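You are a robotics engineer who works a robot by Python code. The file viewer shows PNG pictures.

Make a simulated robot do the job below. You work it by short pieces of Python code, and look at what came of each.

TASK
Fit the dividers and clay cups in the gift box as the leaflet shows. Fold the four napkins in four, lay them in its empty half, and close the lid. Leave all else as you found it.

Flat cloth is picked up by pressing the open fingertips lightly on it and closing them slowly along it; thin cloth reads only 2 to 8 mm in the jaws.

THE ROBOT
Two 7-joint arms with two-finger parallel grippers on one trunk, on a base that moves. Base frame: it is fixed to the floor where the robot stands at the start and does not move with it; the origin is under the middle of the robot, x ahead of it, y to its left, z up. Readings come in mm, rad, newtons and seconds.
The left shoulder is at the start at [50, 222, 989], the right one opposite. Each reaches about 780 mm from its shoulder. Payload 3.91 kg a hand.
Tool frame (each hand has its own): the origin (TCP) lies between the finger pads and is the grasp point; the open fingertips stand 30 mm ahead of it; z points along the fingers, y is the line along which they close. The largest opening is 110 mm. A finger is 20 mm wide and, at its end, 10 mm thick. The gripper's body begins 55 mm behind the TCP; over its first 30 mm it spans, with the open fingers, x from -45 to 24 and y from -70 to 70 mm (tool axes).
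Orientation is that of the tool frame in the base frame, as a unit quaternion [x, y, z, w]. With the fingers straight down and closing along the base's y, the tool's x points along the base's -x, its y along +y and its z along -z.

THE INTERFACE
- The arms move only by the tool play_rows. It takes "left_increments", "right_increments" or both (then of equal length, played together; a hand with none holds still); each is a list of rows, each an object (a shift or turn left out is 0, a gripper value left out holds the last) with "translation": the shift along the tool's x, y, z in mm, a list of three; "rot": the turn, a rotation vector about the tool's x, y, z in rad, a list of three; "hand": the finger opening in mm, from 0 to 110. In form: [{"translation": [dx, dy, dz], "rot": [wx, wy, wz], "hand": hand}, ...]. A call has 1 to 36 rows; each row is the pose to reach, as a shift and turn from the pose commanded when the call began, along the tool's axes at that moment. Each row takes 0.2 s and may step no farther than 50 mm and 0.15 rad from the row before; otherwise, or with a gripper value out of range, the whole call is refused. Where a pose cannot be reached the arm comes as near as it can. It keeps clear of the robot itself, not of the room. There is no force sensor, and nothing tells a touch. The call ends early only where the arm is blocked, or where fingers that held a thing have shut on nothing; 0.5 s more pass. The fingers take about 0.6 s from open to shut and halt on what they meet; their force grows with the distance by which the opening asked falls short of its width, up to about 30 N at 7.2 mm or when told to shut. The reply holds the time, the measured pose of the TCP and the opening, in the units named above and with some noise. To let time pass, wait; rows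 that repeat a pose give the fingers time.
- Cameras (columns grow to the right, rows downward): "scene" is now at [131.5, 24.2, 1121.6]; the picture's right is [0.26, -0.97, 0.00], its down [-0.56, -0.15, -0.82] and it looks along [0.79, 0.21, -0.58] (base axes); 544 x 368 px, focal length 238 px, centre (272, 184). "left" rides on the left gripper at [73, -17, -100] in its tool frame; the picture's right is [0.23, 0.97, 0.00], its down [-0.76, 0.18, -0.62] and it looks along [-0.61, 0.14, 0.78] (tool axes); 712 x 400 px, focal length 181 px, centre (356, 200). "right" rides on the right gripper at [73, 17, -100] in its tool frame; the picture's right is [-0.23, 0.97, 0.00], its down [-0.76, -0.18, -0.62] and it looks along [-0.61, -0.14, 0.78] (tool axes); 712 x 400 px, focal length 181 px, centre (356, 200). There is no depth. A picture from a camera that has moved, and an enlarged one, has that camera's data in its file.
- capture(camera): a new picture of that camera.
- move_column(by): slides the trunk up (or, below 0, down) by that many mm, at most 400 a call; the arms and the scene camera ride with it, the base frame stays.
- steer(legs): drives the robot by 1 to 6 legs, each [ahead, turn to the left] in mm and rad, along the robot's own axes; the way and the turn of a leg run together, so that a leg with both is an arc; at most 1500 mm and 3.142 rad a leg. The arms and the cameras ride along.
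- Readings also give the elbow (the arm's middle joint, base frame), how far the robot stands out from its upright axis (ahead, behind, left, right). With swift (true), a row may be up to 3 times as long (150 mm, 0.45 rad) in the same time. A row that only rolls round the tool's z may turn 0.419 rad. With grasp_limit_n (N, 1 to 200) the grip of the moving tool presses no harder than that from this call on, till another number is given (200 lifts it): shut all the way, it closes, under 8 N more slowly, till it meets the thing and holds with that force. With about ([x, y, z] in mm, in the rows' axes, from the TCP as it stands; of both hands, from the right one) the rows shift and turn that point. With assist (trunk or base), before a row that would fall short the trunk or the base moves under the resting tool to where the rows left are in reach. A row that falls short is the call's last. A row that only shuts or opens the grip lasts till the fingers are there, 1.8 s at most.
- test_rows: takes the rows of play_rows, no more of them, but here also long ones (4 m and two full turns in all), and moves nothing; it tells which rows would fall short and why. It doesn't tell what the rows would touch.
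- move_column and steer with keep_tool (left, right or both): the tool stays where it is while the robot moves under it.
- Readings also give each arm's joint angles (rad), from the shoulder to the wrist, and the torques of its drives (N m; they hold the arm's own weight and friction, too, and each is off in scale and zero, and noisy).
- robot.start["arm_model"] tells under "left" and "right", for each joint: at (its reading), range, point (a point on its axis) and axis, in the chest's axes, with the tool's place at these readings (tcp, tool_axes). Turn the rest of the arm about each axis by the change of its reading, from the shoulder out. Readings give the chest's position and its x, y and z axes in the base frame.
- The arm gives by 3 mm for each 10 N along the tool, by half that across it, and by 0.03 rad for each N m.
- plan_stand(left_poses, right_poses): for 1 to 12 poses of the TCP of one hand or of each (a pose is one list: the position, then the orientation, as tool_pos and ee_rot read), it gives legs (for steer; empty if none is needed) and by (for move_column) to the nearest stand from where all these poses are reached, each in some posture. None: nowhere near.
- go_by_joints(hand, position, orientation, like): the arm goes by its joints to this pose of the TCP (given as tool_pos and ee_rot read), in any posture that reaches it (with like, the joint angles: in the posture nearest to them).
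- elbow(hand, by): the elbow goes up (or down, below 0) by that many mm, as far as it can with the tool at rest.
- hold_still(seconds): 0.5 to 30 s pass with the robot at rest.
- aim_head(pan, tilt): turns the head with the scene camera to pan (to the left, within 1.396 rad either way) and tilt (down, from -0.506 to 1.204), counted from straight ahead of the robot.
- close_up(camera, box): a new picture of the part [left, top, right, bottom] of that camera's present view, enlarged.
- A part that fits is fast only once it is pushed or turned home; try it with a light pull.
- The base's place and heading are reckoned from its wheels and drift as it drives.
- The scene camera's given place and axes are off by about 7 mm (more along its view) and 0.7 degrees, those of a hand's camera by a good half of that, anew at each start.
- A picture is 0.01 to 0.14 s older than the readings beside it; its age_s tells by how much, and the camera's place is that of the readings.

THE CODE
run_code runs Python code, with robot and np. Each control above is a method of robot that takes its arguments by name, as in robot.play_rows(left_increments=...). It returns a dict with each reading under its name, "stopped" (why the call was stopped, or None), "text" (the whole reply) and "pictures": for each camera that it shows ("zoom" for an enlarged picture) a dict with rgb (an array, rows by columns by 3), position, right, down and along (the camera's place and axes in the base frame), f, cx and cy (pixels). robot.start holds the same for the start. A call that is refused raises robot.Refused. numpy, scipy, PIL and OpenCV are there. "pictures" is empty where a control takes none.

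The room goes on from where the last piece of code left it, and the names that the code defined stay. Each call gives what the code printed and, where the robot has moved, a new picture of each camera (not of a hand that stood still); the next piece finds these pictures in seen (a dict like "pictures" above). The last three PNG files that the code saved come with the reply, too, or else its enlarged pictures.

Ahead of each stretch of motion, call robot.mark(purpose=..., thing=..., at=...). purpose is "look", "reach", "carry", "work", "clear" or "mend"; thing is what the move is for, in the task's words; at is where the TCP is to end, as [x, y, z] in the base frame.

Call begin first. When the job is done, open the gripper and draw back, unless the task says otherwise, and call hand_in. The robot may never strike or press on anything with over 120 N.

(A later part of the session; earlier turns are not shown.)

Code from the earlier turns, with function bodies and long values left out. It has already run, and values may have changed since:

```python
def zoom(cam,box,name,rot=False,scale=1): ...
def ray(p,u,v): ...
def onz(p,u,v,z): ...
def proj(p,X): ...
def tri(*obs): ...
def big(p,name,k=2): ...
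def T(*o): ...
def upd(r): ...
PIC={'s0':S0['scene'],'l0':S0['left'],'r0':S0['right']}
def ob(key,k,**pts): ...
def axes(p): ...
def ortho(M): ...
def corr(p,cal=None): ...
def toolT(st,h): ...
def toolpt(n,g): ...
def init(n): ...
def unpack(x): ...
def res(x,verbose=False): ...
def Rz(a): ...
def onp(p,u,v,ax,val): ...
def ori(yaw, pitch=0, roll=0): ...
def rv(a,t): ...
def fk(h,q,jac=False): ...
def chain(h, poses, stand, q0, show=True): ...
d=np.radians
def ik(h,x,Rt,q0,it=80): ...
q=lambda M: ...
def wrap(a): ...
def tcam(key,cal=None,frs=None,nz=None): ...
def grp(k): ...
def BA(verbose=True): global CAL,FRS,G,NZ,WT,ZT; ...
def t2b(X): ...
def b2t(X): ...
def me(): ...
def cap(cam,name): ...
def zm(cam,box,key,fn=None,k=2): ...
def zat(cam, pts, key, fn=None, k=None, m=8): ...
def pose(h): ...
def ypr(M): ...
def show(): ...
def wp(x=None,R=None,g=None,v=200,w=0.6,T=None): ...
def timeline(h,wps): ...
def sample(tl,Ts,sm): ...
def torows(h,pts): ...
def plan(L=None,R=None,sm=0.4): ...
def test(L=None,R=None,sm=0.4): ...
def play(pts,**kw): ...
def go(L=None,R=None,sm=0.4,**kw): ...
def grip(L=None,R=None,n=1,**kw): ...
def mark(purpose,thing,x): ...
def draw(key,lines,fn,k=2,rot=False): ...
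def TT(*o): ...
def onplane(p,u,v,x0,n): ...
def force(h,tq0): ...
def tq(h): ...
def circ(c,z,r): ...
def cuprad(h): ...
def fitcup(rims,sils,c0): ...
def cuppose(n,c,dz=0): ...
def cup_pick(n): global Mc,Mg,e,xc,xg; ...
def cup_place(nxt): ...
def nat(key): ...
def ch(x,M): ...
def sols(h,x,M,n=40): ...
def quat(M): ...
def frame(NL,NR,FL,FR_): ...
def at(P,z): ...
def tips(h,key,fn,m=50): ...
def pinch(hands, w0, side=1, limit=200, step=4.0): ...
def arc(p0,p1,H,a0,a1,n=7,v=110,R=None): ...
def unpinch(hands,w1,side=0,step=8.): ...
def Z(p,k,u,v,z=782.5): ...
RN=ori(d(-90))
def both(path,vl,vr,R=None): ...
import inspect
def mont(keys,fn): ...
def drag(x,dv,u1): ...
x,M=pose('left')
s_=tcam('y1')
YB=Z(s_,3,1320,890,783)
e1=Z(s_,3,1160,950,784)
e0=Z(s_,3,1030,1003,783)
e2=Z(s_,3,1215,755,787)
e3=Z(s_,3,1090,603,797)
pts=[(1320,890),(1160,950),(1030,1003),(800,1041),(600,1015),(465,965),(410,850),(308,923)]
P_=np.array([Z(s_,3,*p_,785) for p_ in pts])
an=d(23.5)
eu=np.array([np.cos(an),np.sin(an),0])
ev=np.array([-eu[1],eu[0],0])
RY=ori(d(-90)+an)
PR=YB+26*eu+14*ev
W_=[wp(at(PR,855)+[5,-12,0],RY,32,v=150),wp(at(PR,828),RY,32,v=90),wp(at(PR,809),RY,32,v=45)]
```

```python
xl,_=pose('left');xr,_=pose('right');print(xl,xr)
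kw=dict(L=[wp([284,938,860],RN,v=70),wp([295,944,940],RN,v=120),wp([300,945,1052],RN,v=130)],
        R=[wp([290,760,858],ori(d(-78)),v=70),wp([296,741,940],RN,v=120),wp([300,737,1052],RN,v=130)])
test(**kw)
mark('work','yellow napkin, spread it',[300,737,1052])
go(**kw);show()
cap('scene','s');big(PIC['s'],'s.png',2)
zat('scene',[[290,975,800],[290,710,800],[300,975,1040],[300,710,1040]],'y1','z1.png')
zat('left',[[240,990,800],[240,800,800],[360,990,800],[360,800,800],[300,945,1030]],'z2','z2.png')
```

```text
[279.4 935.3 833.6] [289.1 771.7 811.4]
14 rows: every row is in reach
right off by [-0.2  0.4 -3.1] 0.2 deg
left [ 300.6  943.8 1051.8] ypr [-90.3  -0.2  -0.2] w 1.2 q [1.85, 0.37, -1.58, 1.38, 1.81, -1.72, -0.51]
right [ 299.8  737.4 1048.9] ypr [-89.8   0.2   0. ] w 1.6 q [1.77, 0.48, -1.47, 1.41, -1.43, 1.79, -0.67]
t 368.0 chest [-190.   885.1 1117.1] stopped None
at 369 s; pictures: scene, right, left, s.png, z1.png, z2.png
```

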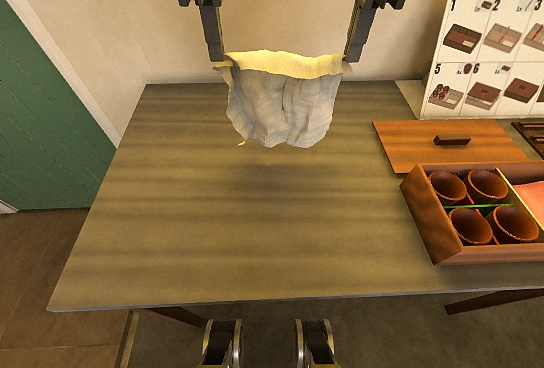

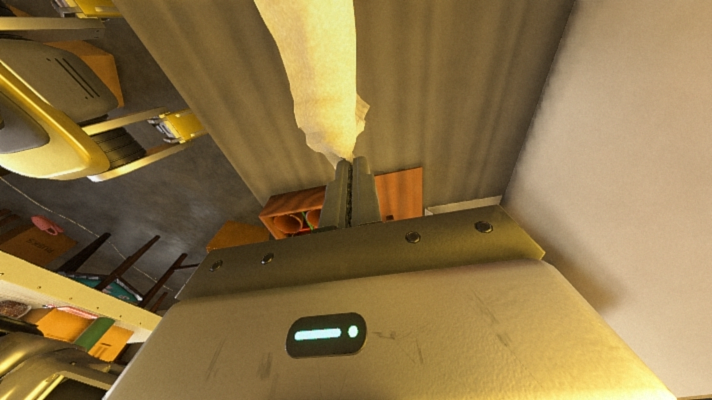

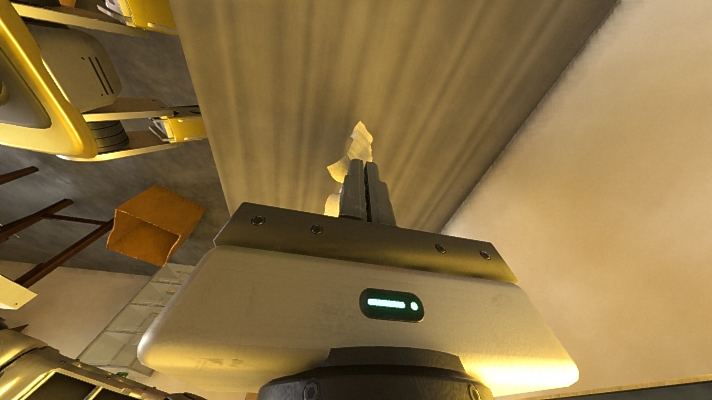

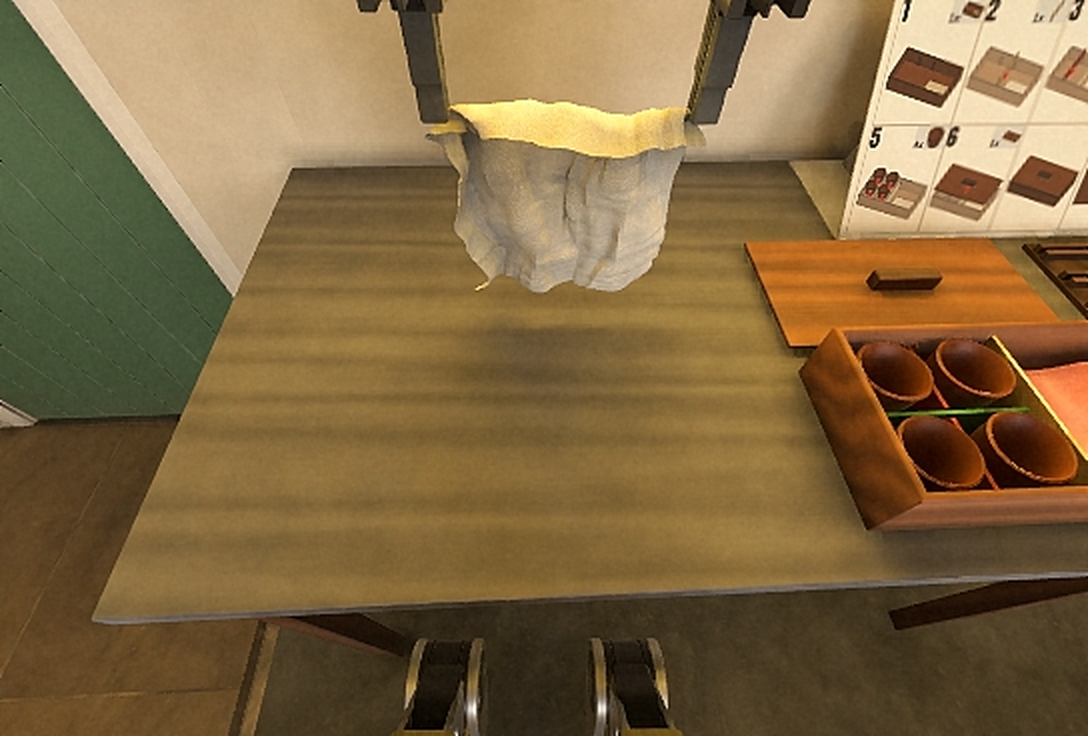

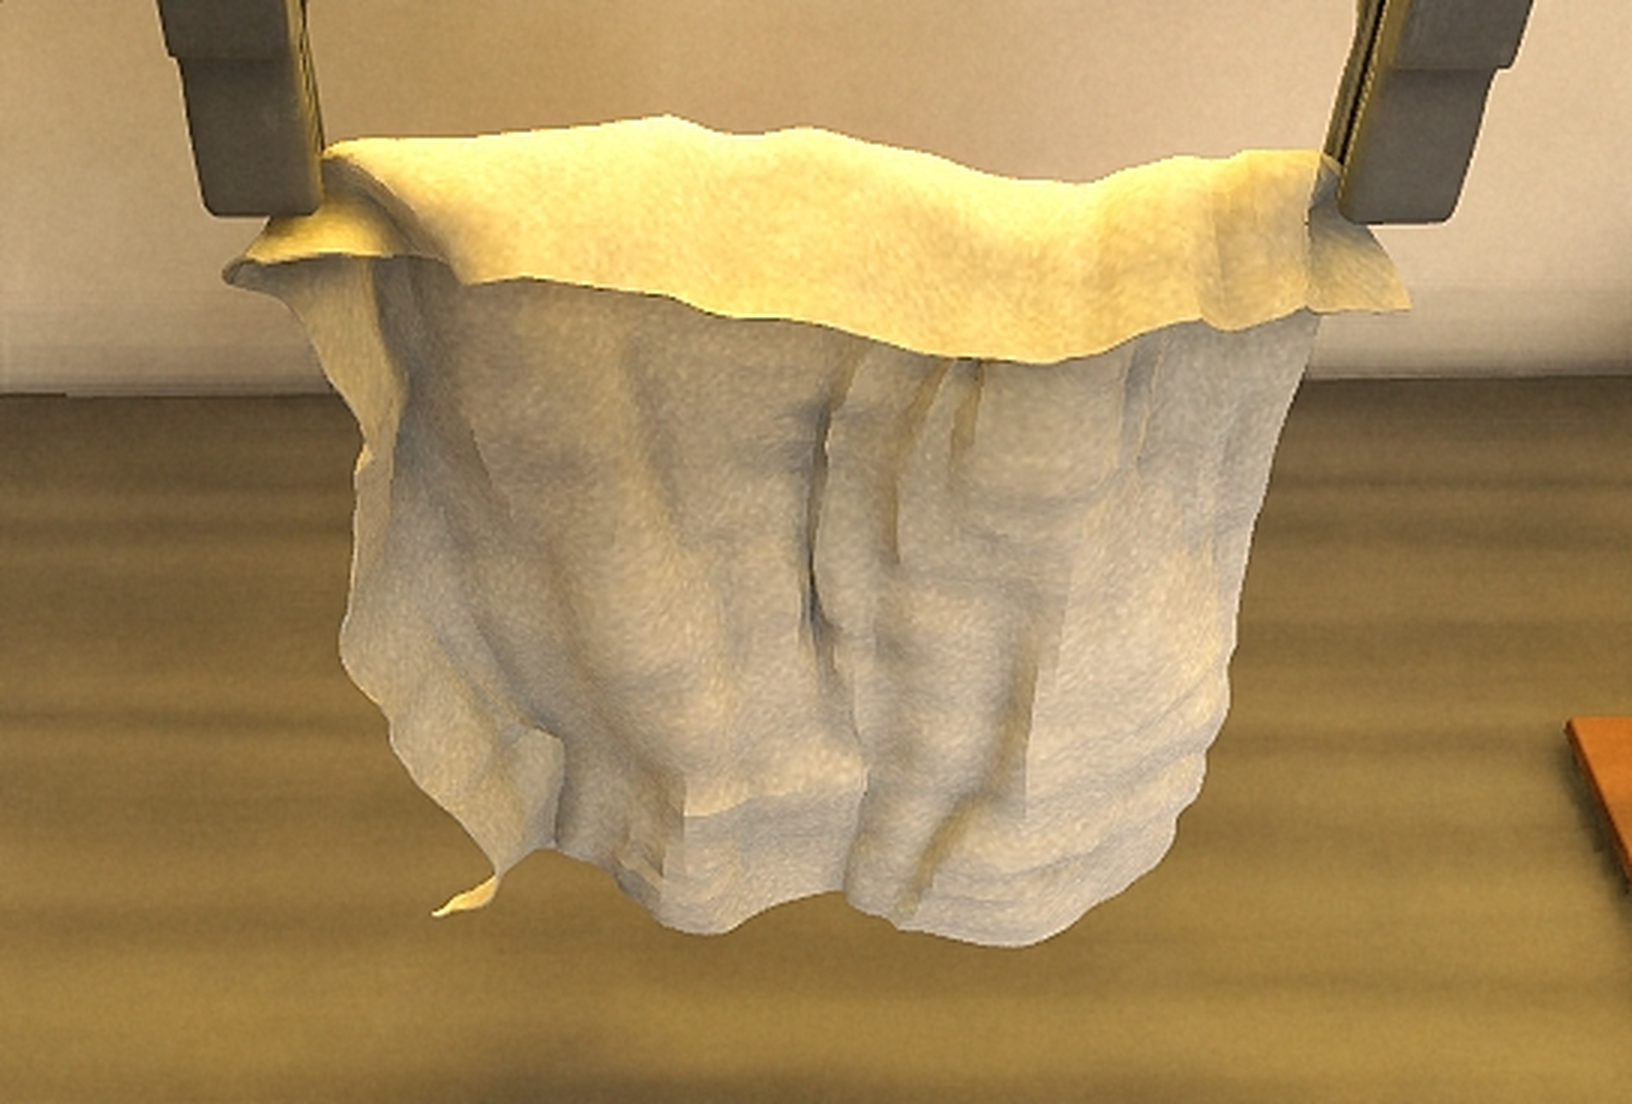

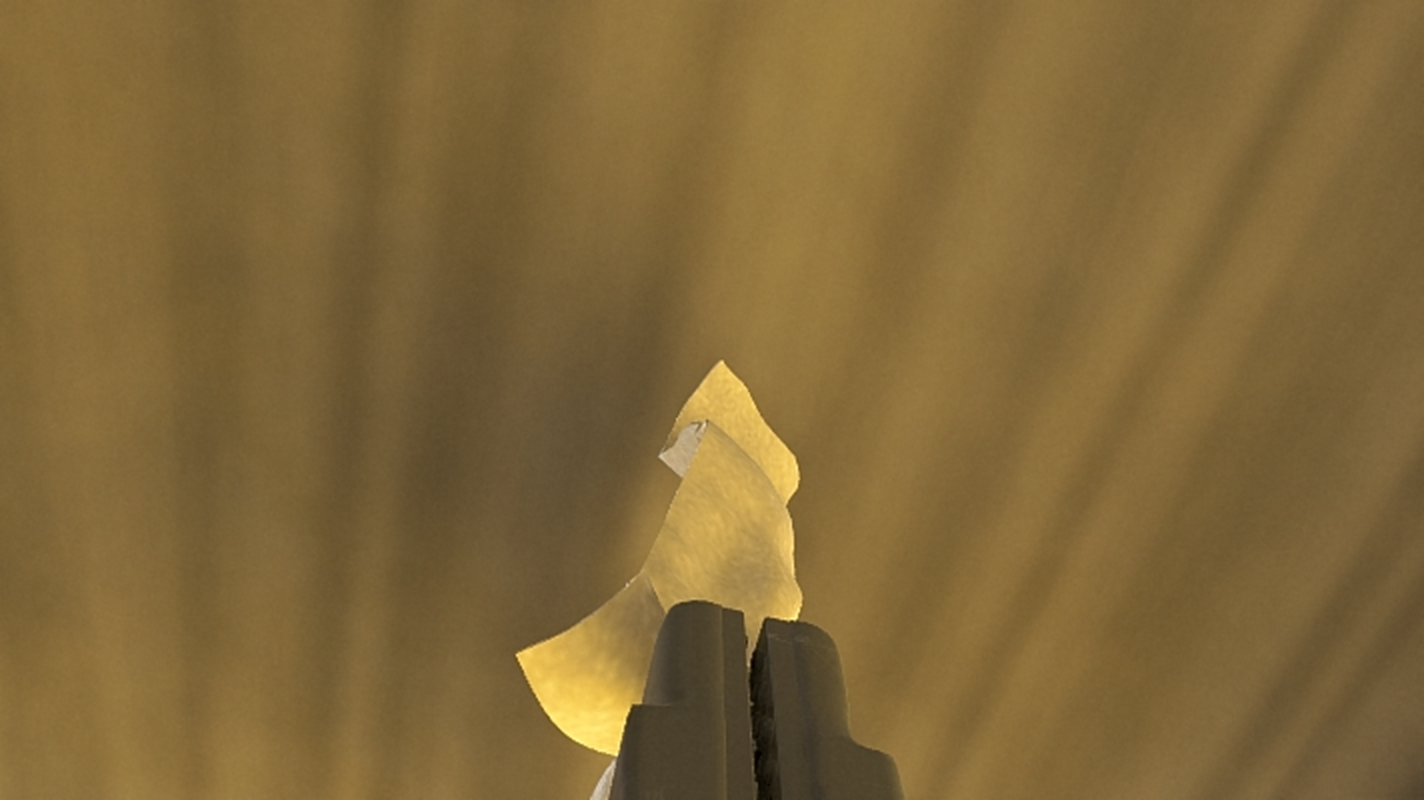

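```python
zat('right',[[240,800,800],[240,690,800],[370,800,800],[370,690,800],[300,737,1030]],'z3','z3.png')
s_=tcam('y1')
def onu(p,k,a,b,u=300):
    o,dv=ray(p,a/k,b/k);t=(u-o[0])/dv[0];return o+t*dv
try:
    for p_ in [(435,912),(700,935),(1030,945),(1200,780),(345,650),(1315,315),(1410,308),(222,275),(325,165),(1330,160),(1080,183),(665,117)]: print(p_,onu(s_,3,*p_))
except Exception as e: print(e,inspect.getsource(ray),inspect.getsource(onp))
```

```text
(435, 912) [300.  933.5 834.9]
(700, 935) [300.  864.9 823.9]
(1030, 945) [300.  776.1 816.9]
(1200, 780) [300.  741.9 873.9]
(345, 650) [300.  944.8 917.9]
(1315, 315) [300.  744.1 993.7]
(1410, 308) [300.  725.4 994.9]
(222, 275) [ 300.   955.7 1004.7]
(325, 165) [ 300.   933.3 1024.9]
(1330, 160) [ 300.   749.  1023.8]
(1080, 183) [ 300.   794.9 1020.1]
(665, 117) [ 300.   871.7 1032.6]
at 371 s; pictures: z3.png
```

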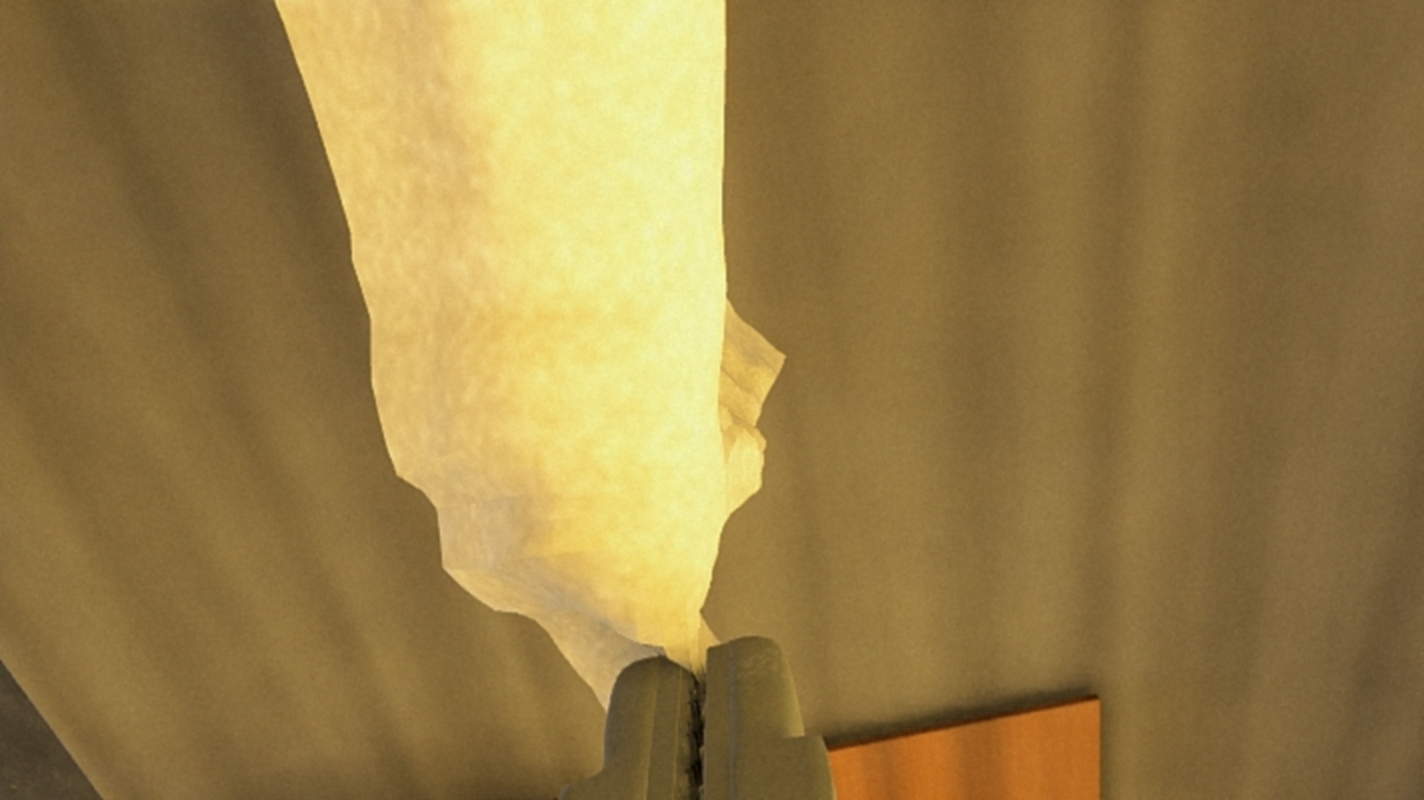

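```python
path=[(296,1018,70),(258,975,110),(185,908,120),(95,852,120),(70,840,90)]
kw=both(path,956,724,RN)
test(**kw)
mark('work','yellow napkin, lay it flat',[70,724,840])
go(**kw);show()
zat('scene',[[40,990,780],[40,690,780],[310,990,780],[310,690,780]],'y1','z1.png')
zat('left',[[60,1000,780],[60,850,780],[320,1000,780],[320,850,780]],'y2','z2.png')
zat('right',[[60,850,780],[60,690,780],[320,850,780],[320,690,780]],'y3','z3.png')
```

```text
18 rows: every row is in reach
left off by [ 0.2 -2.  -0.3] 0.6 deg
right off by [-0.1  2.5  0.9] 0.4 deg
left [ 70.2 954.  839.7] ypr [-89.8   0.6   0.3] w 1.2 q [1.49, 0.54, -1.87, 2.34, 1.27, -1.37, 0.32]
right [ 69.9 726.5 840.9] ypr [-90.2  -0.4   0.1] w 1.6 q [1.35, 0.86, -1.74, 2.42, -1.92, 1.46, -0.02]
t 375.3 chest [-190.1  885.  1117. ] stopped None
at 375 s; pictures: scene, right, left, z1.png, z2.png, z3.png
```

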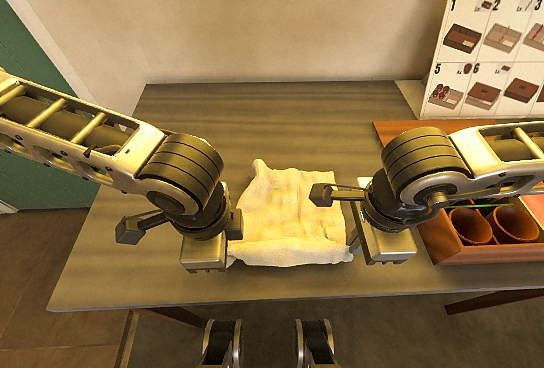

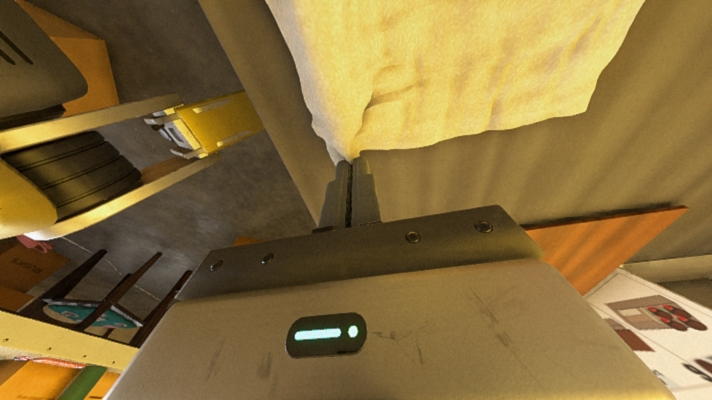

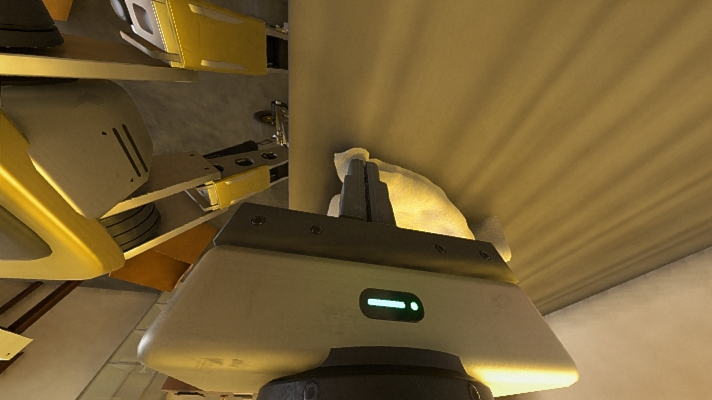

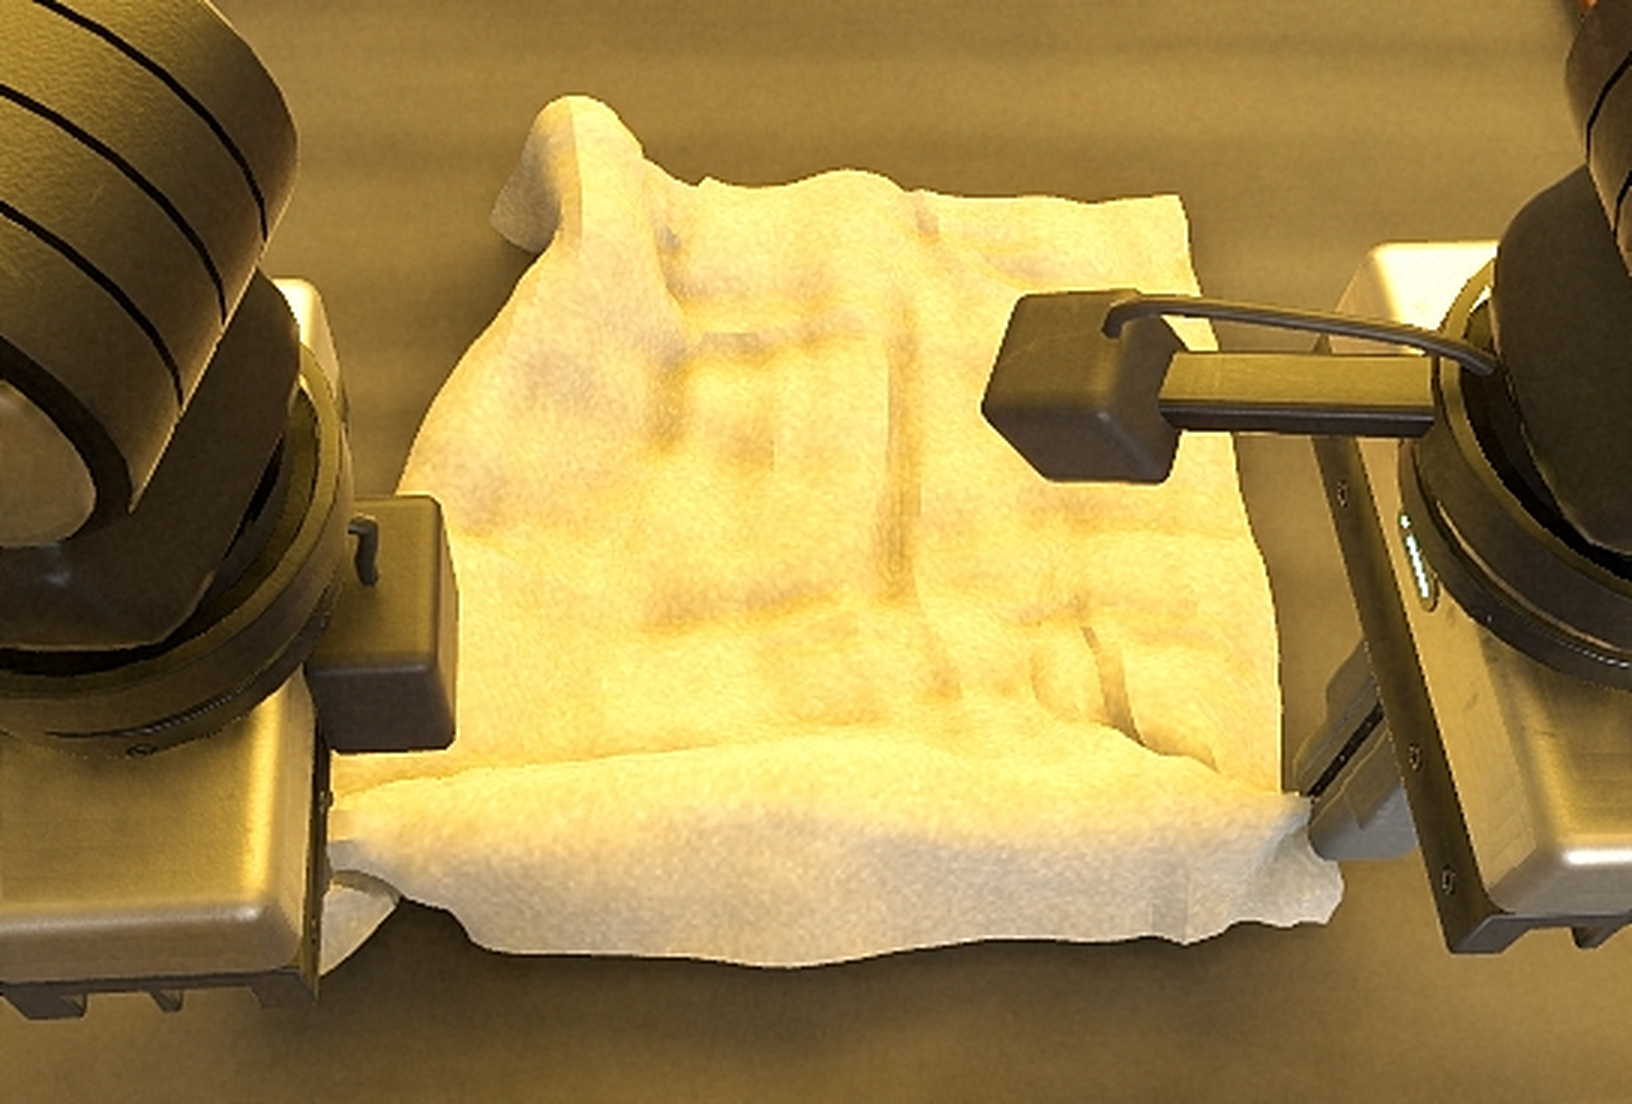

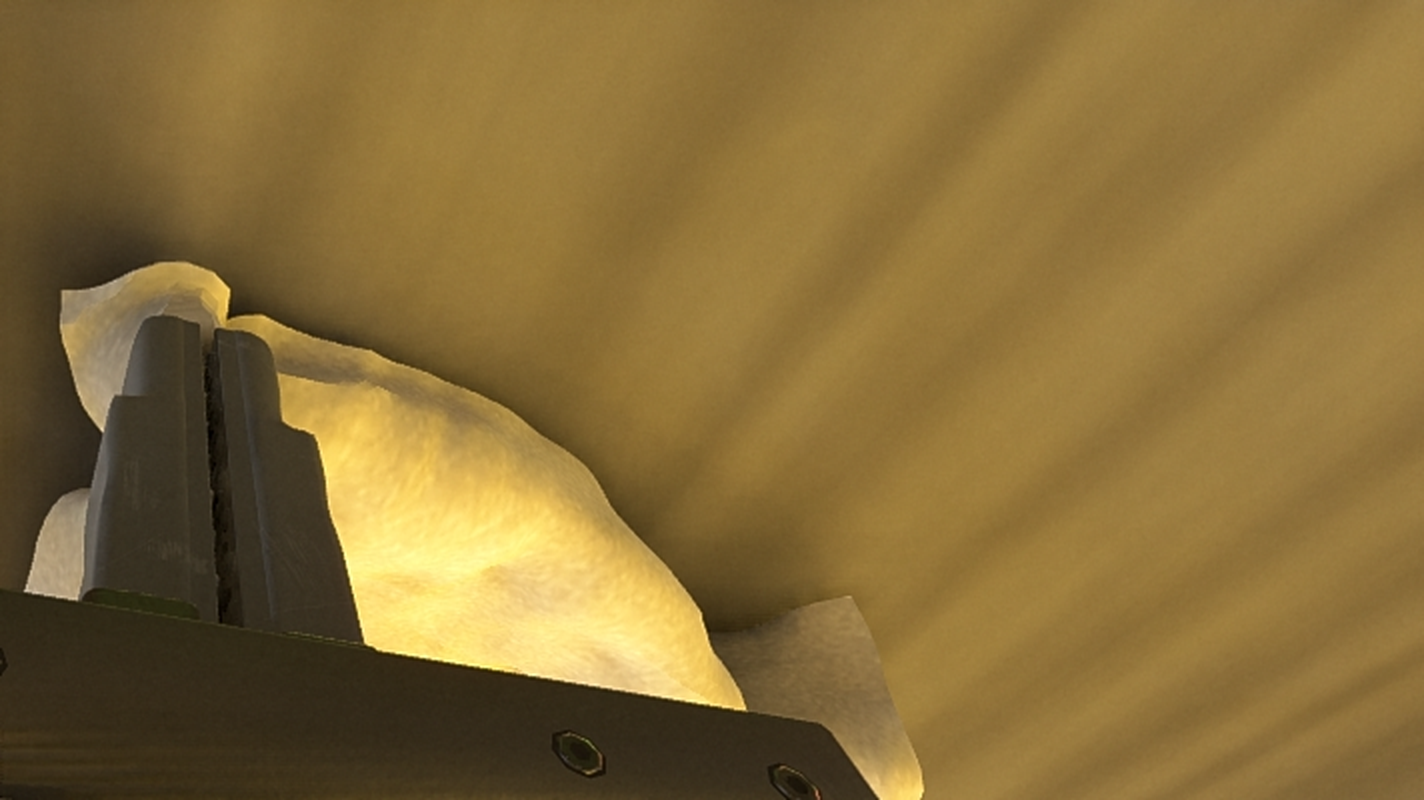

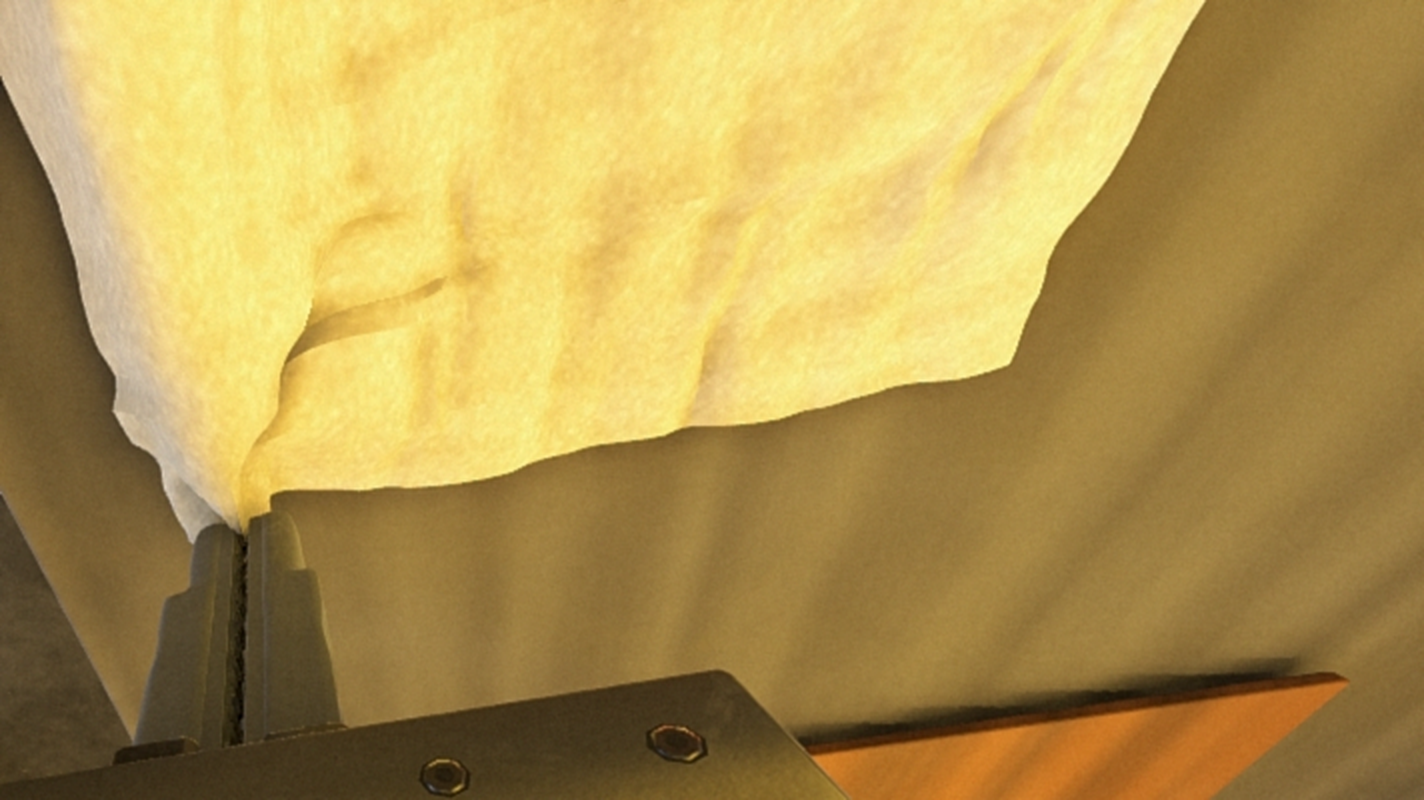

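```python
print('FL',TT(('y1',3,492,222),('y2',2,850,597)))
print('FR',TT(('y1',3,1178,196),('y3',2,1010,365)))
s_=tcam('y1');l_=tcam('y2')
print('side',TT(('y1',3,538,255),('y2',2,715,632)))
for p_ in [(575,97),(705,180),(850,170),(1040,197)]: print(p_,Z(s_,3,*p_,785),Z(s_,3,*p_,815))
for p_ in [(700,610),(590,470),(490,400),(260,315)]: print(p_,Z(l_,2,*p_,785),Z(l_,2,*p_,800))
for p_ in [(690,427),(450,483),(273,492)]: print(p_,Z(tcam('y3'),2,*p_,785))
zat('scene',[[215,960,780],[215,850,780],[300,960,830],[300,850,830]],'y4','z1.png')
```

```text
FL (array([256. , 914.9, 784.4]), array([0.8, 0.8]))
FR (array([256.3, 721.7, 785.6]), array([0.1, 0.1]))
side (array([232.4, 899.5, 790.2]), array([5.6, 5.6]))
(575, 97) [299.6 890.8 785. ] [273.4 890.1 815. ]
(705, 180) [267.3 854.5 785. ] [243.4 856.3 815. ]
(850, 170) [269.4 813.1 785. ] [245.4 817.8 815. ]
(1040, 197) [257.8 760.4 785. ] [234.5 768.9 815. ]
(700, 610) [221.6 902.4 785. ] [205.7 914.1 800. ]
(590, 470) [170.2 936.6 785. ] [159.  945.2 800. ]
(490, 400) [139.5 948.6 785. ] [131.2 956.  800. ]
(260, 315) [ 85.6 956.4 785. ] [ 82.2 963.1 800. ]
(690, 427) [184.2 723.4 785. ]
(450, 483) [123.3 722.3 785. ]
(273, 492) [ 75.6 730.9 785. ]
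at 375 s; pictures: z1.png
```

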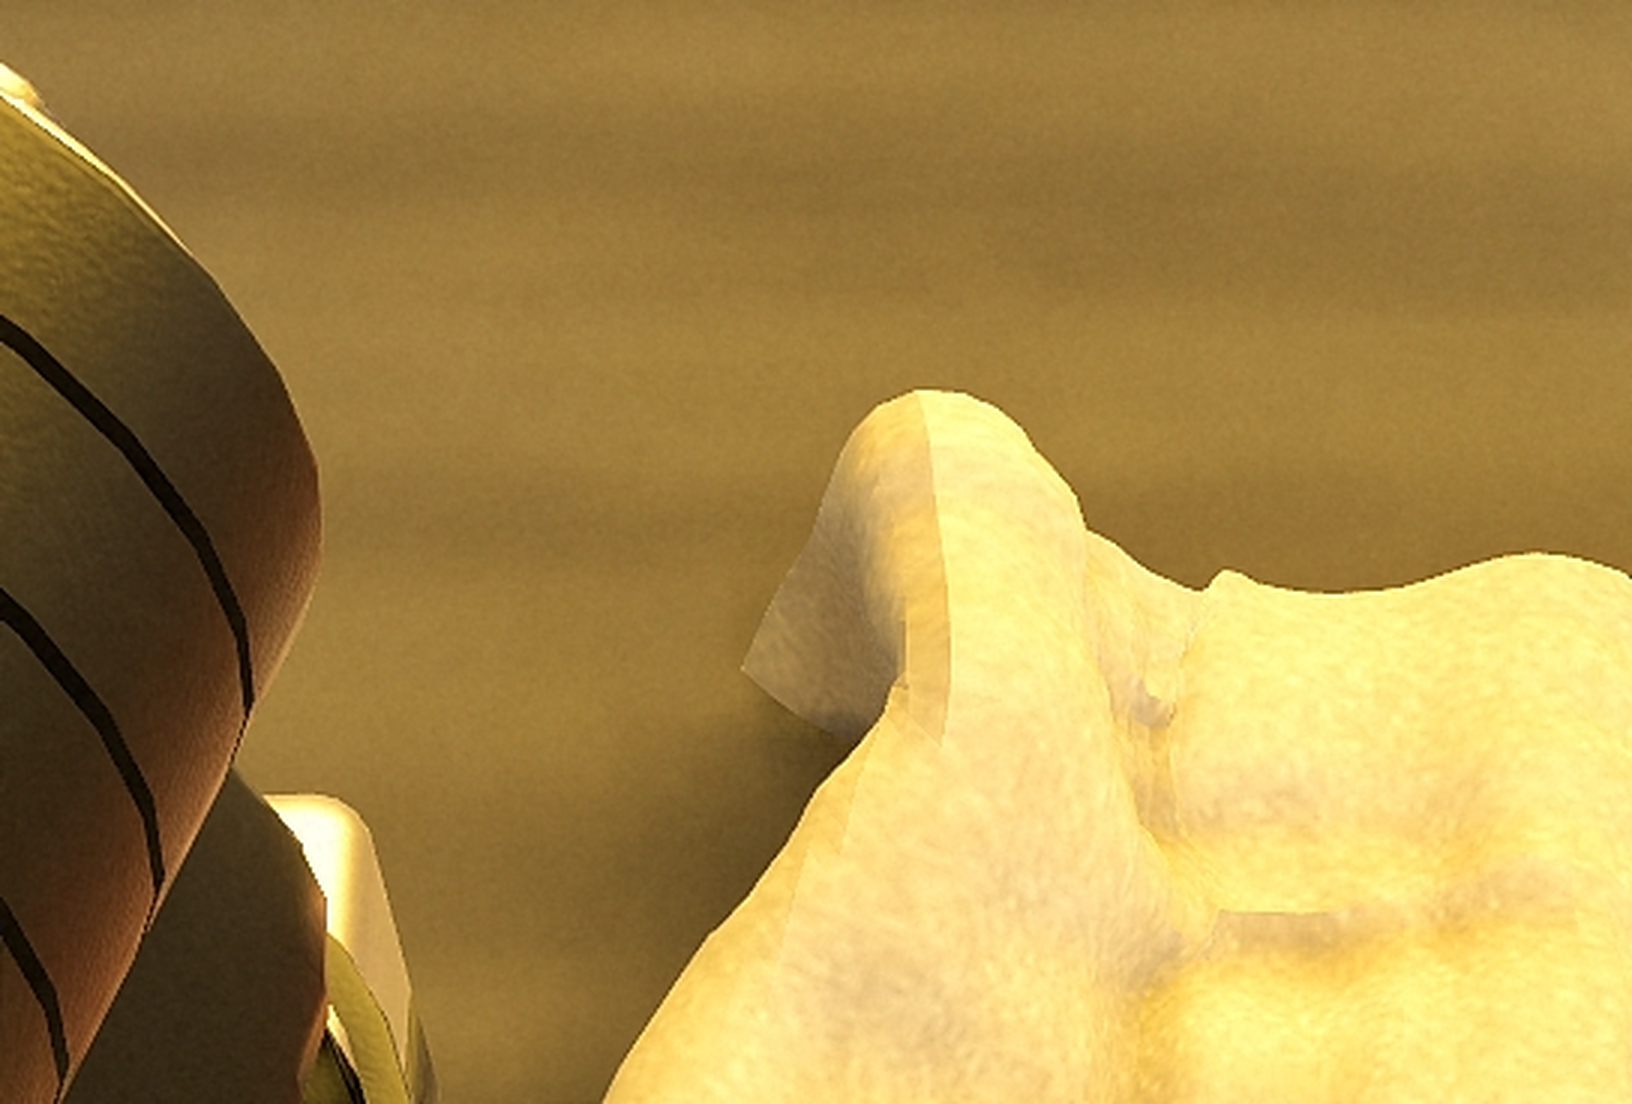

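```python
go(**both([(64,818,60)],952.5,728,RN))
mark('clear','yellow napkin, near edge',[45,728,850])
unpinch(['left','right'],26,side=-0.8)
xl,_=pose('left');xr,_=pose('right')
kw=dict(L=[wp([xl[0]-8,xl[1],818],RN,v=60),wp([xl[0]-6,xl[1]+2,860],RN,v=120),wp([170,935,885],RN,10,v=200),wp([250,918,872],RN,0,v=160)],
        R=[wp([xr[0]-8,xr[1],818],RN,v=60),wp([xr[0]-6,xr[1],860],RN,v=120),wp([160,732,875],RN,32,v=200),wp([226,736,850],RN,32,v=160)])
test(**kw)
mark('reach','yellow napkin, far corners',[226,736,809])
go(**kw);show()
zat('scene',[[20,990,780],[20,700,780],[300,990,780],[300,700,780]],'y1','z1.png')
zat('left',[[30,985,780],[30,850,780],[300,985,780],[300,850,780]],'y2','z2.png')
zat('right',[[30,800,780],[30,700,780],[300,800,780],[300,700,780]],'y3','z3.png')
```

```text
width 26.1 25.7 None
11 rows: every row is in reach
left [250. 917. 871.] ypr [-90.   -0.4  -0.3] w 0.0 q [1.54, 0.38, -1.72, 1.64, 1.54, -1.42, -0.27]
right [226.1 736.4 849.5] ypr [-90.   -0.1  -0.2] w 31.6 q [1.42, 0.65, -1.63, 1.82, -1.72, 1.45, -0.44]
t 380.3 chest [-190.1  885.  1117. ] stopped None
at 380 s; pictures: scene, right, left, z1.png, z2.png, z3.png
```

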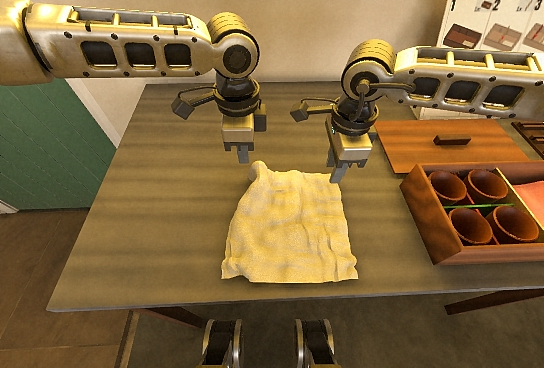

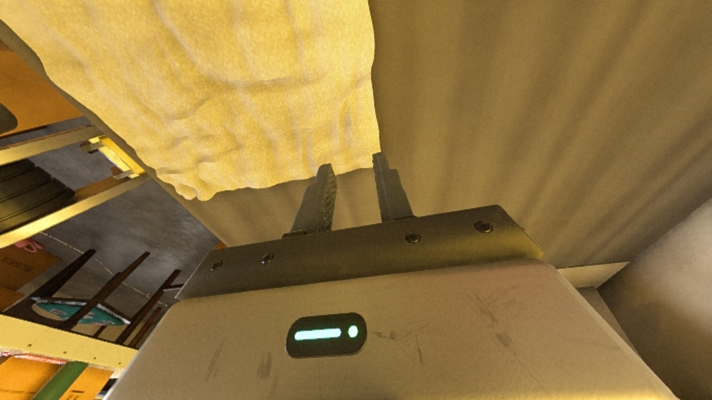

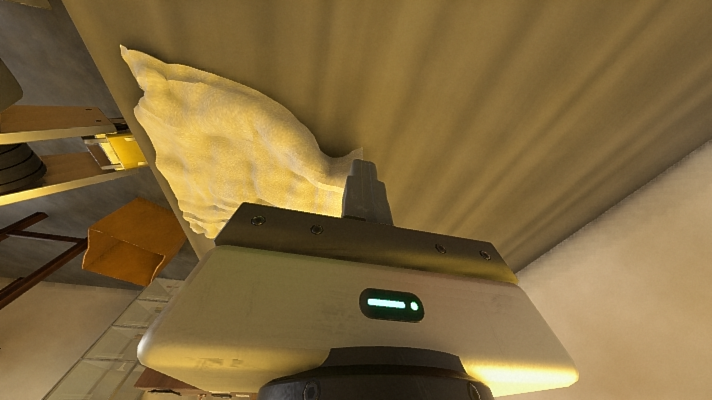

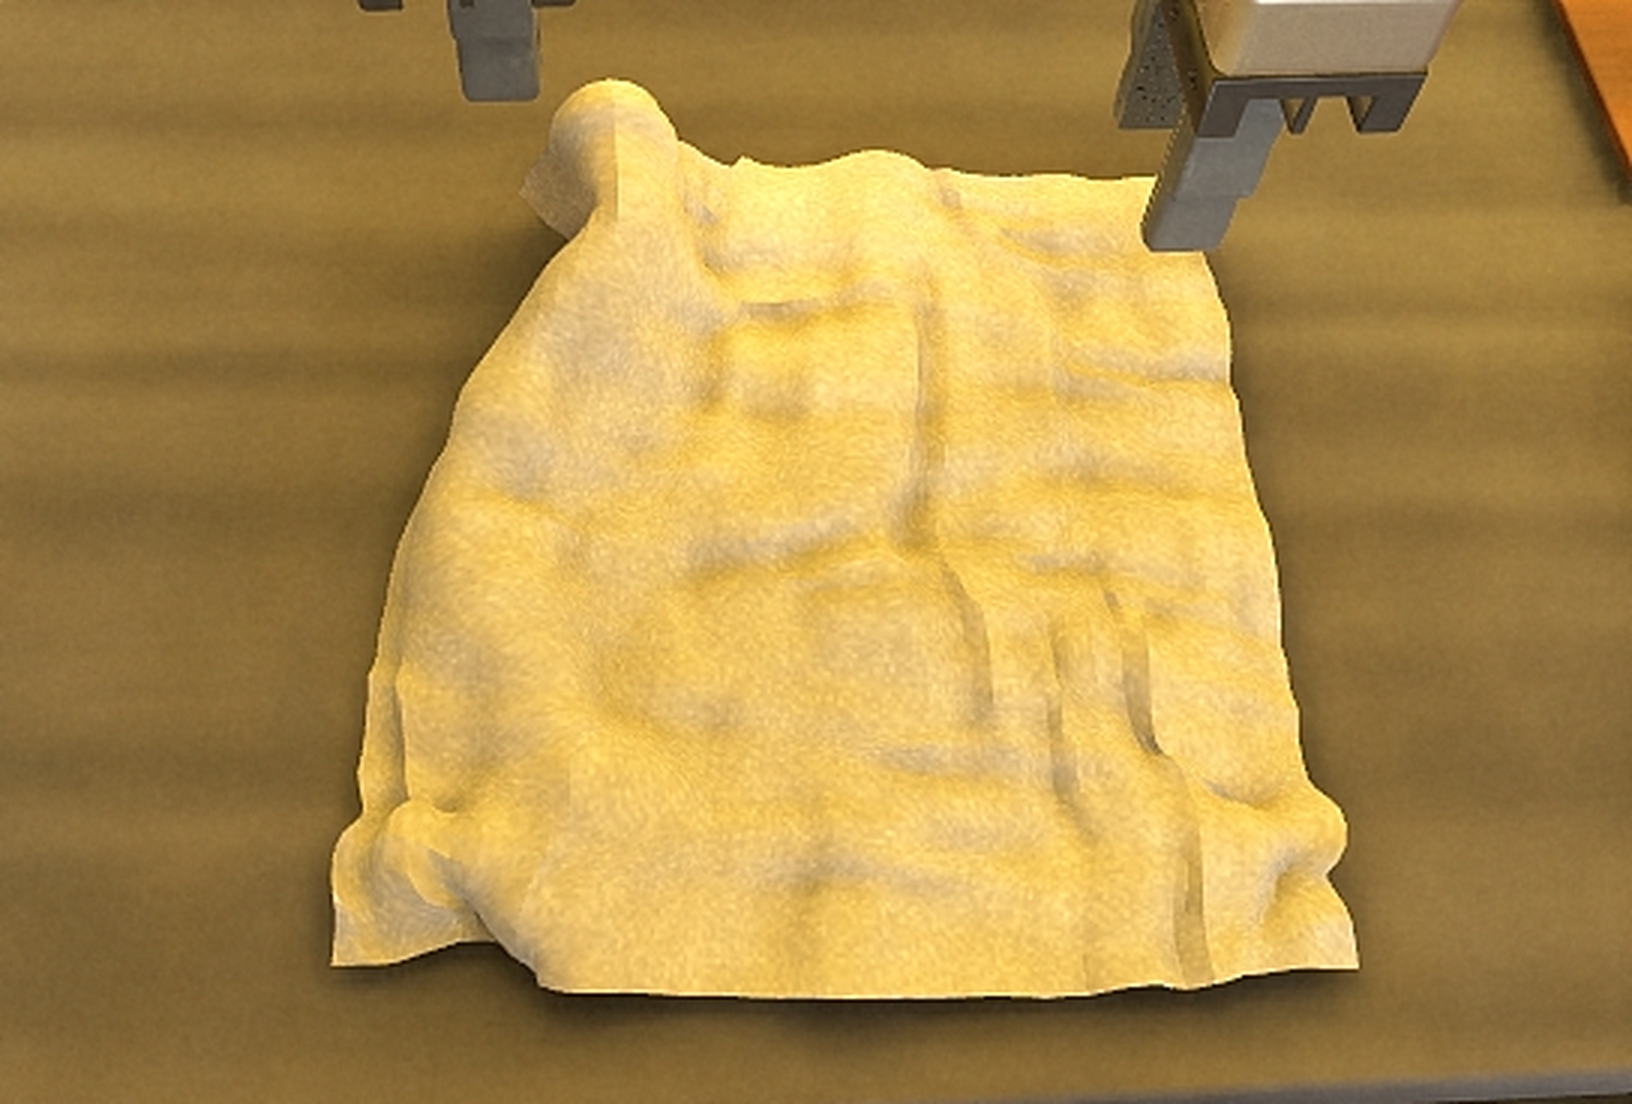

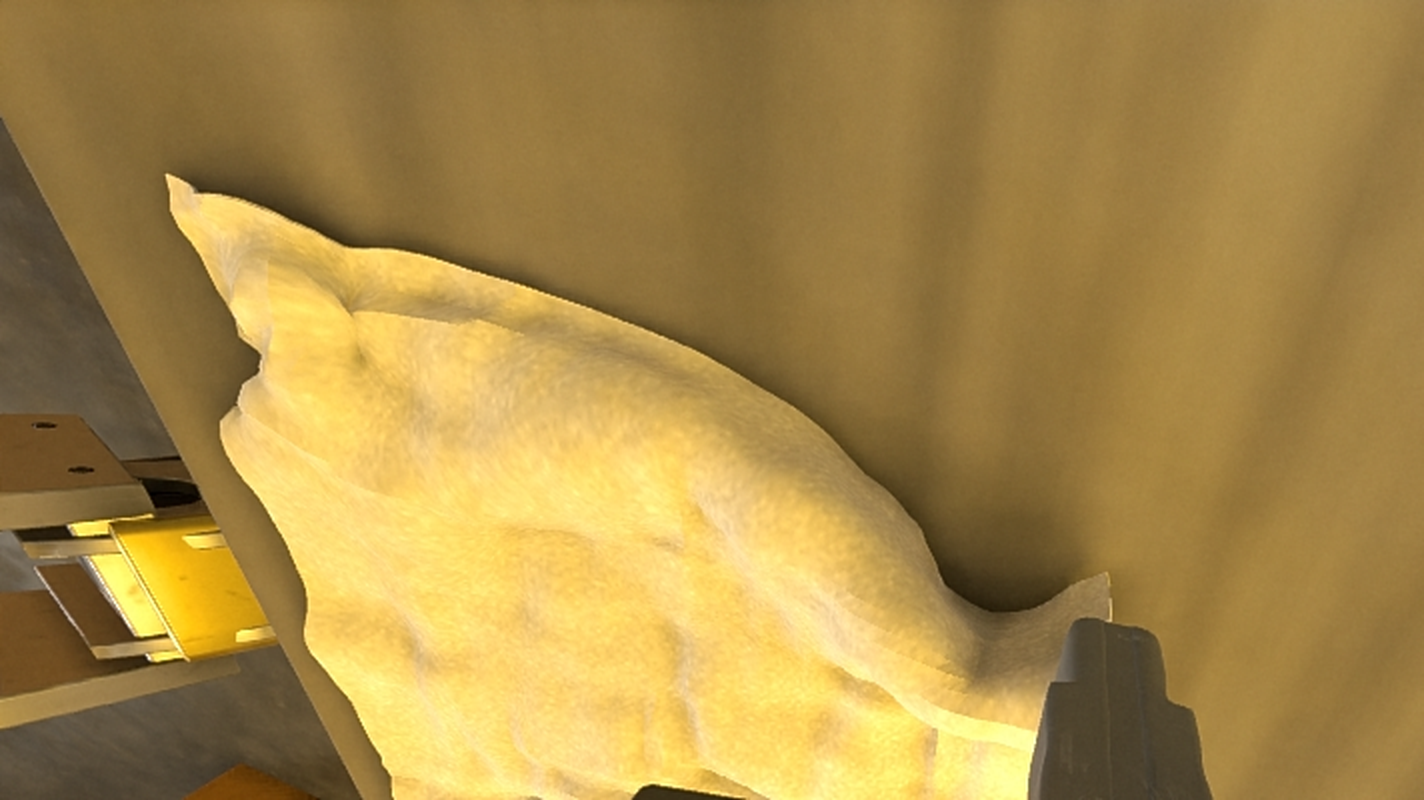

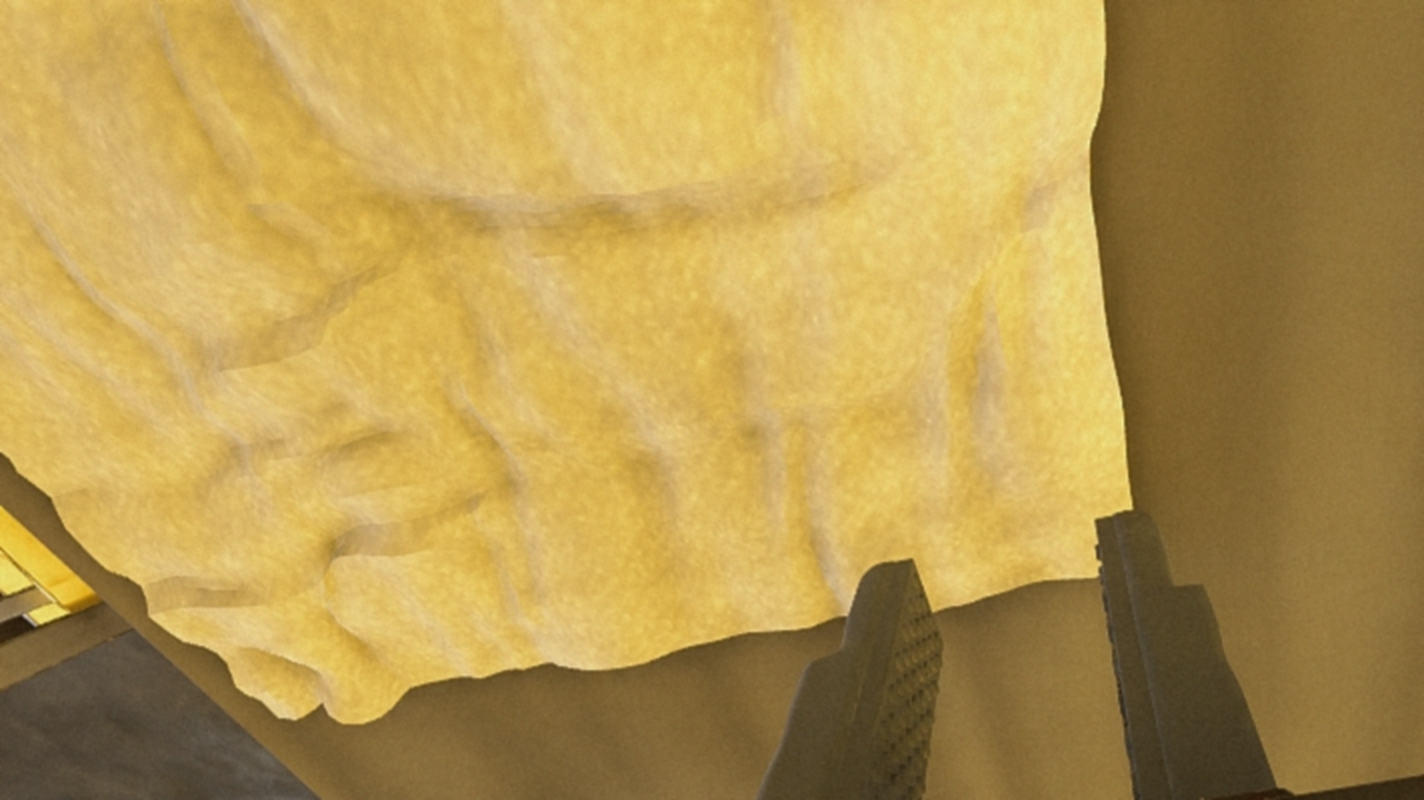

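```python
s_=tcam('y1');r_=tcam('y3')
Y=dict(NL=TT(('y1',3,330,965),('y2',2,165,174))[0],NR=Z(s_,3,1358,968,783),FL=TT(('y1',3,518,192),('y2',2,1107,573))[0])
print(Y,Z(s_,3,800,998,783),Z(r_,2,1130,505,784),Z(r_,2,1095,578,784),Z(r_,2,850,617,784),Z(r_,2,1090,150,784))
```

```text
{'NL': array([ 34.6, 956.6, 782.3]), 'NR': array([ 23.3, 722.7, 783. ]), 'FL': array([252.7, 917. , 785.1])} [ 22.5 850.9 783. ] [249.2 731.5 784. ] [238.6 715.6 784. ] [179.1 718.4 784. ] [251.7 795.9 784. ]
at 380 s; pictures: none, as the robot has not moved
```

```python
go(R=[wp([224,734,825],RN,32,v=80),wp([224,734,809],RN,32,v=45)],L=[wp([249,912,835],RN,0,v=80),wp([249,910,809],RN,0,v=50)]);show()
pinch(['right'],32,side=-1)
mark('work','yellow napkin, smooth the pleat out',[252,955,809])
x,M=pose('left')
go(L=[wp([x[0]+2,x[1]+44,x[2]],RN,v=45)]);show()
zat('scene',[[20,990,780],[20,700,780],[300,990,780],[300,700,780]],'y1','z1.png')
tips('left','y2','z2.png',m=90);tips('right','y3','z3.png',m=70)
```

```text
left off by [ 0.3 -0.3  2.3] 0.4 deg
right off by [ 0.2 -0.2  2.5] 0.2 deg
left [249.3 909.7 811.3] ypr [-90.1   0.2   0.3] w 0.0 q [1.44, 0.34, -1.79, 1.57, 1.44, -1.31, -0.26]
right [224.2 733.8 811.5] ypr [-90.   -0.2  -0. ] w 31.6 q [1.35, 0.65, -1.67, 1.78, -1.8, 1.38, -0.44]
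t 381.9 chest [-190.7  885.1 1116.7] stopped None
width 0.0 2.0 None
left [251.  952.9 811.3] ypr [-90.1   0.2   0. ] w 0.0 q [1.46, 0.47, -1.81, 1.65, 1.45, -1.29, -0.32]
right [210.5 734.1 811.5] ypr [-90.   -0.    0.3] w 2.0 q [1.36, 0.67, -1.7, 1.85, -1.81, 1.37, -0.4]
t 386.6 chest [-190.5  885.  1117.2] stopped None
at 387 s; pictures: scene, right, left, z1.png, z2.png, z3.png
```

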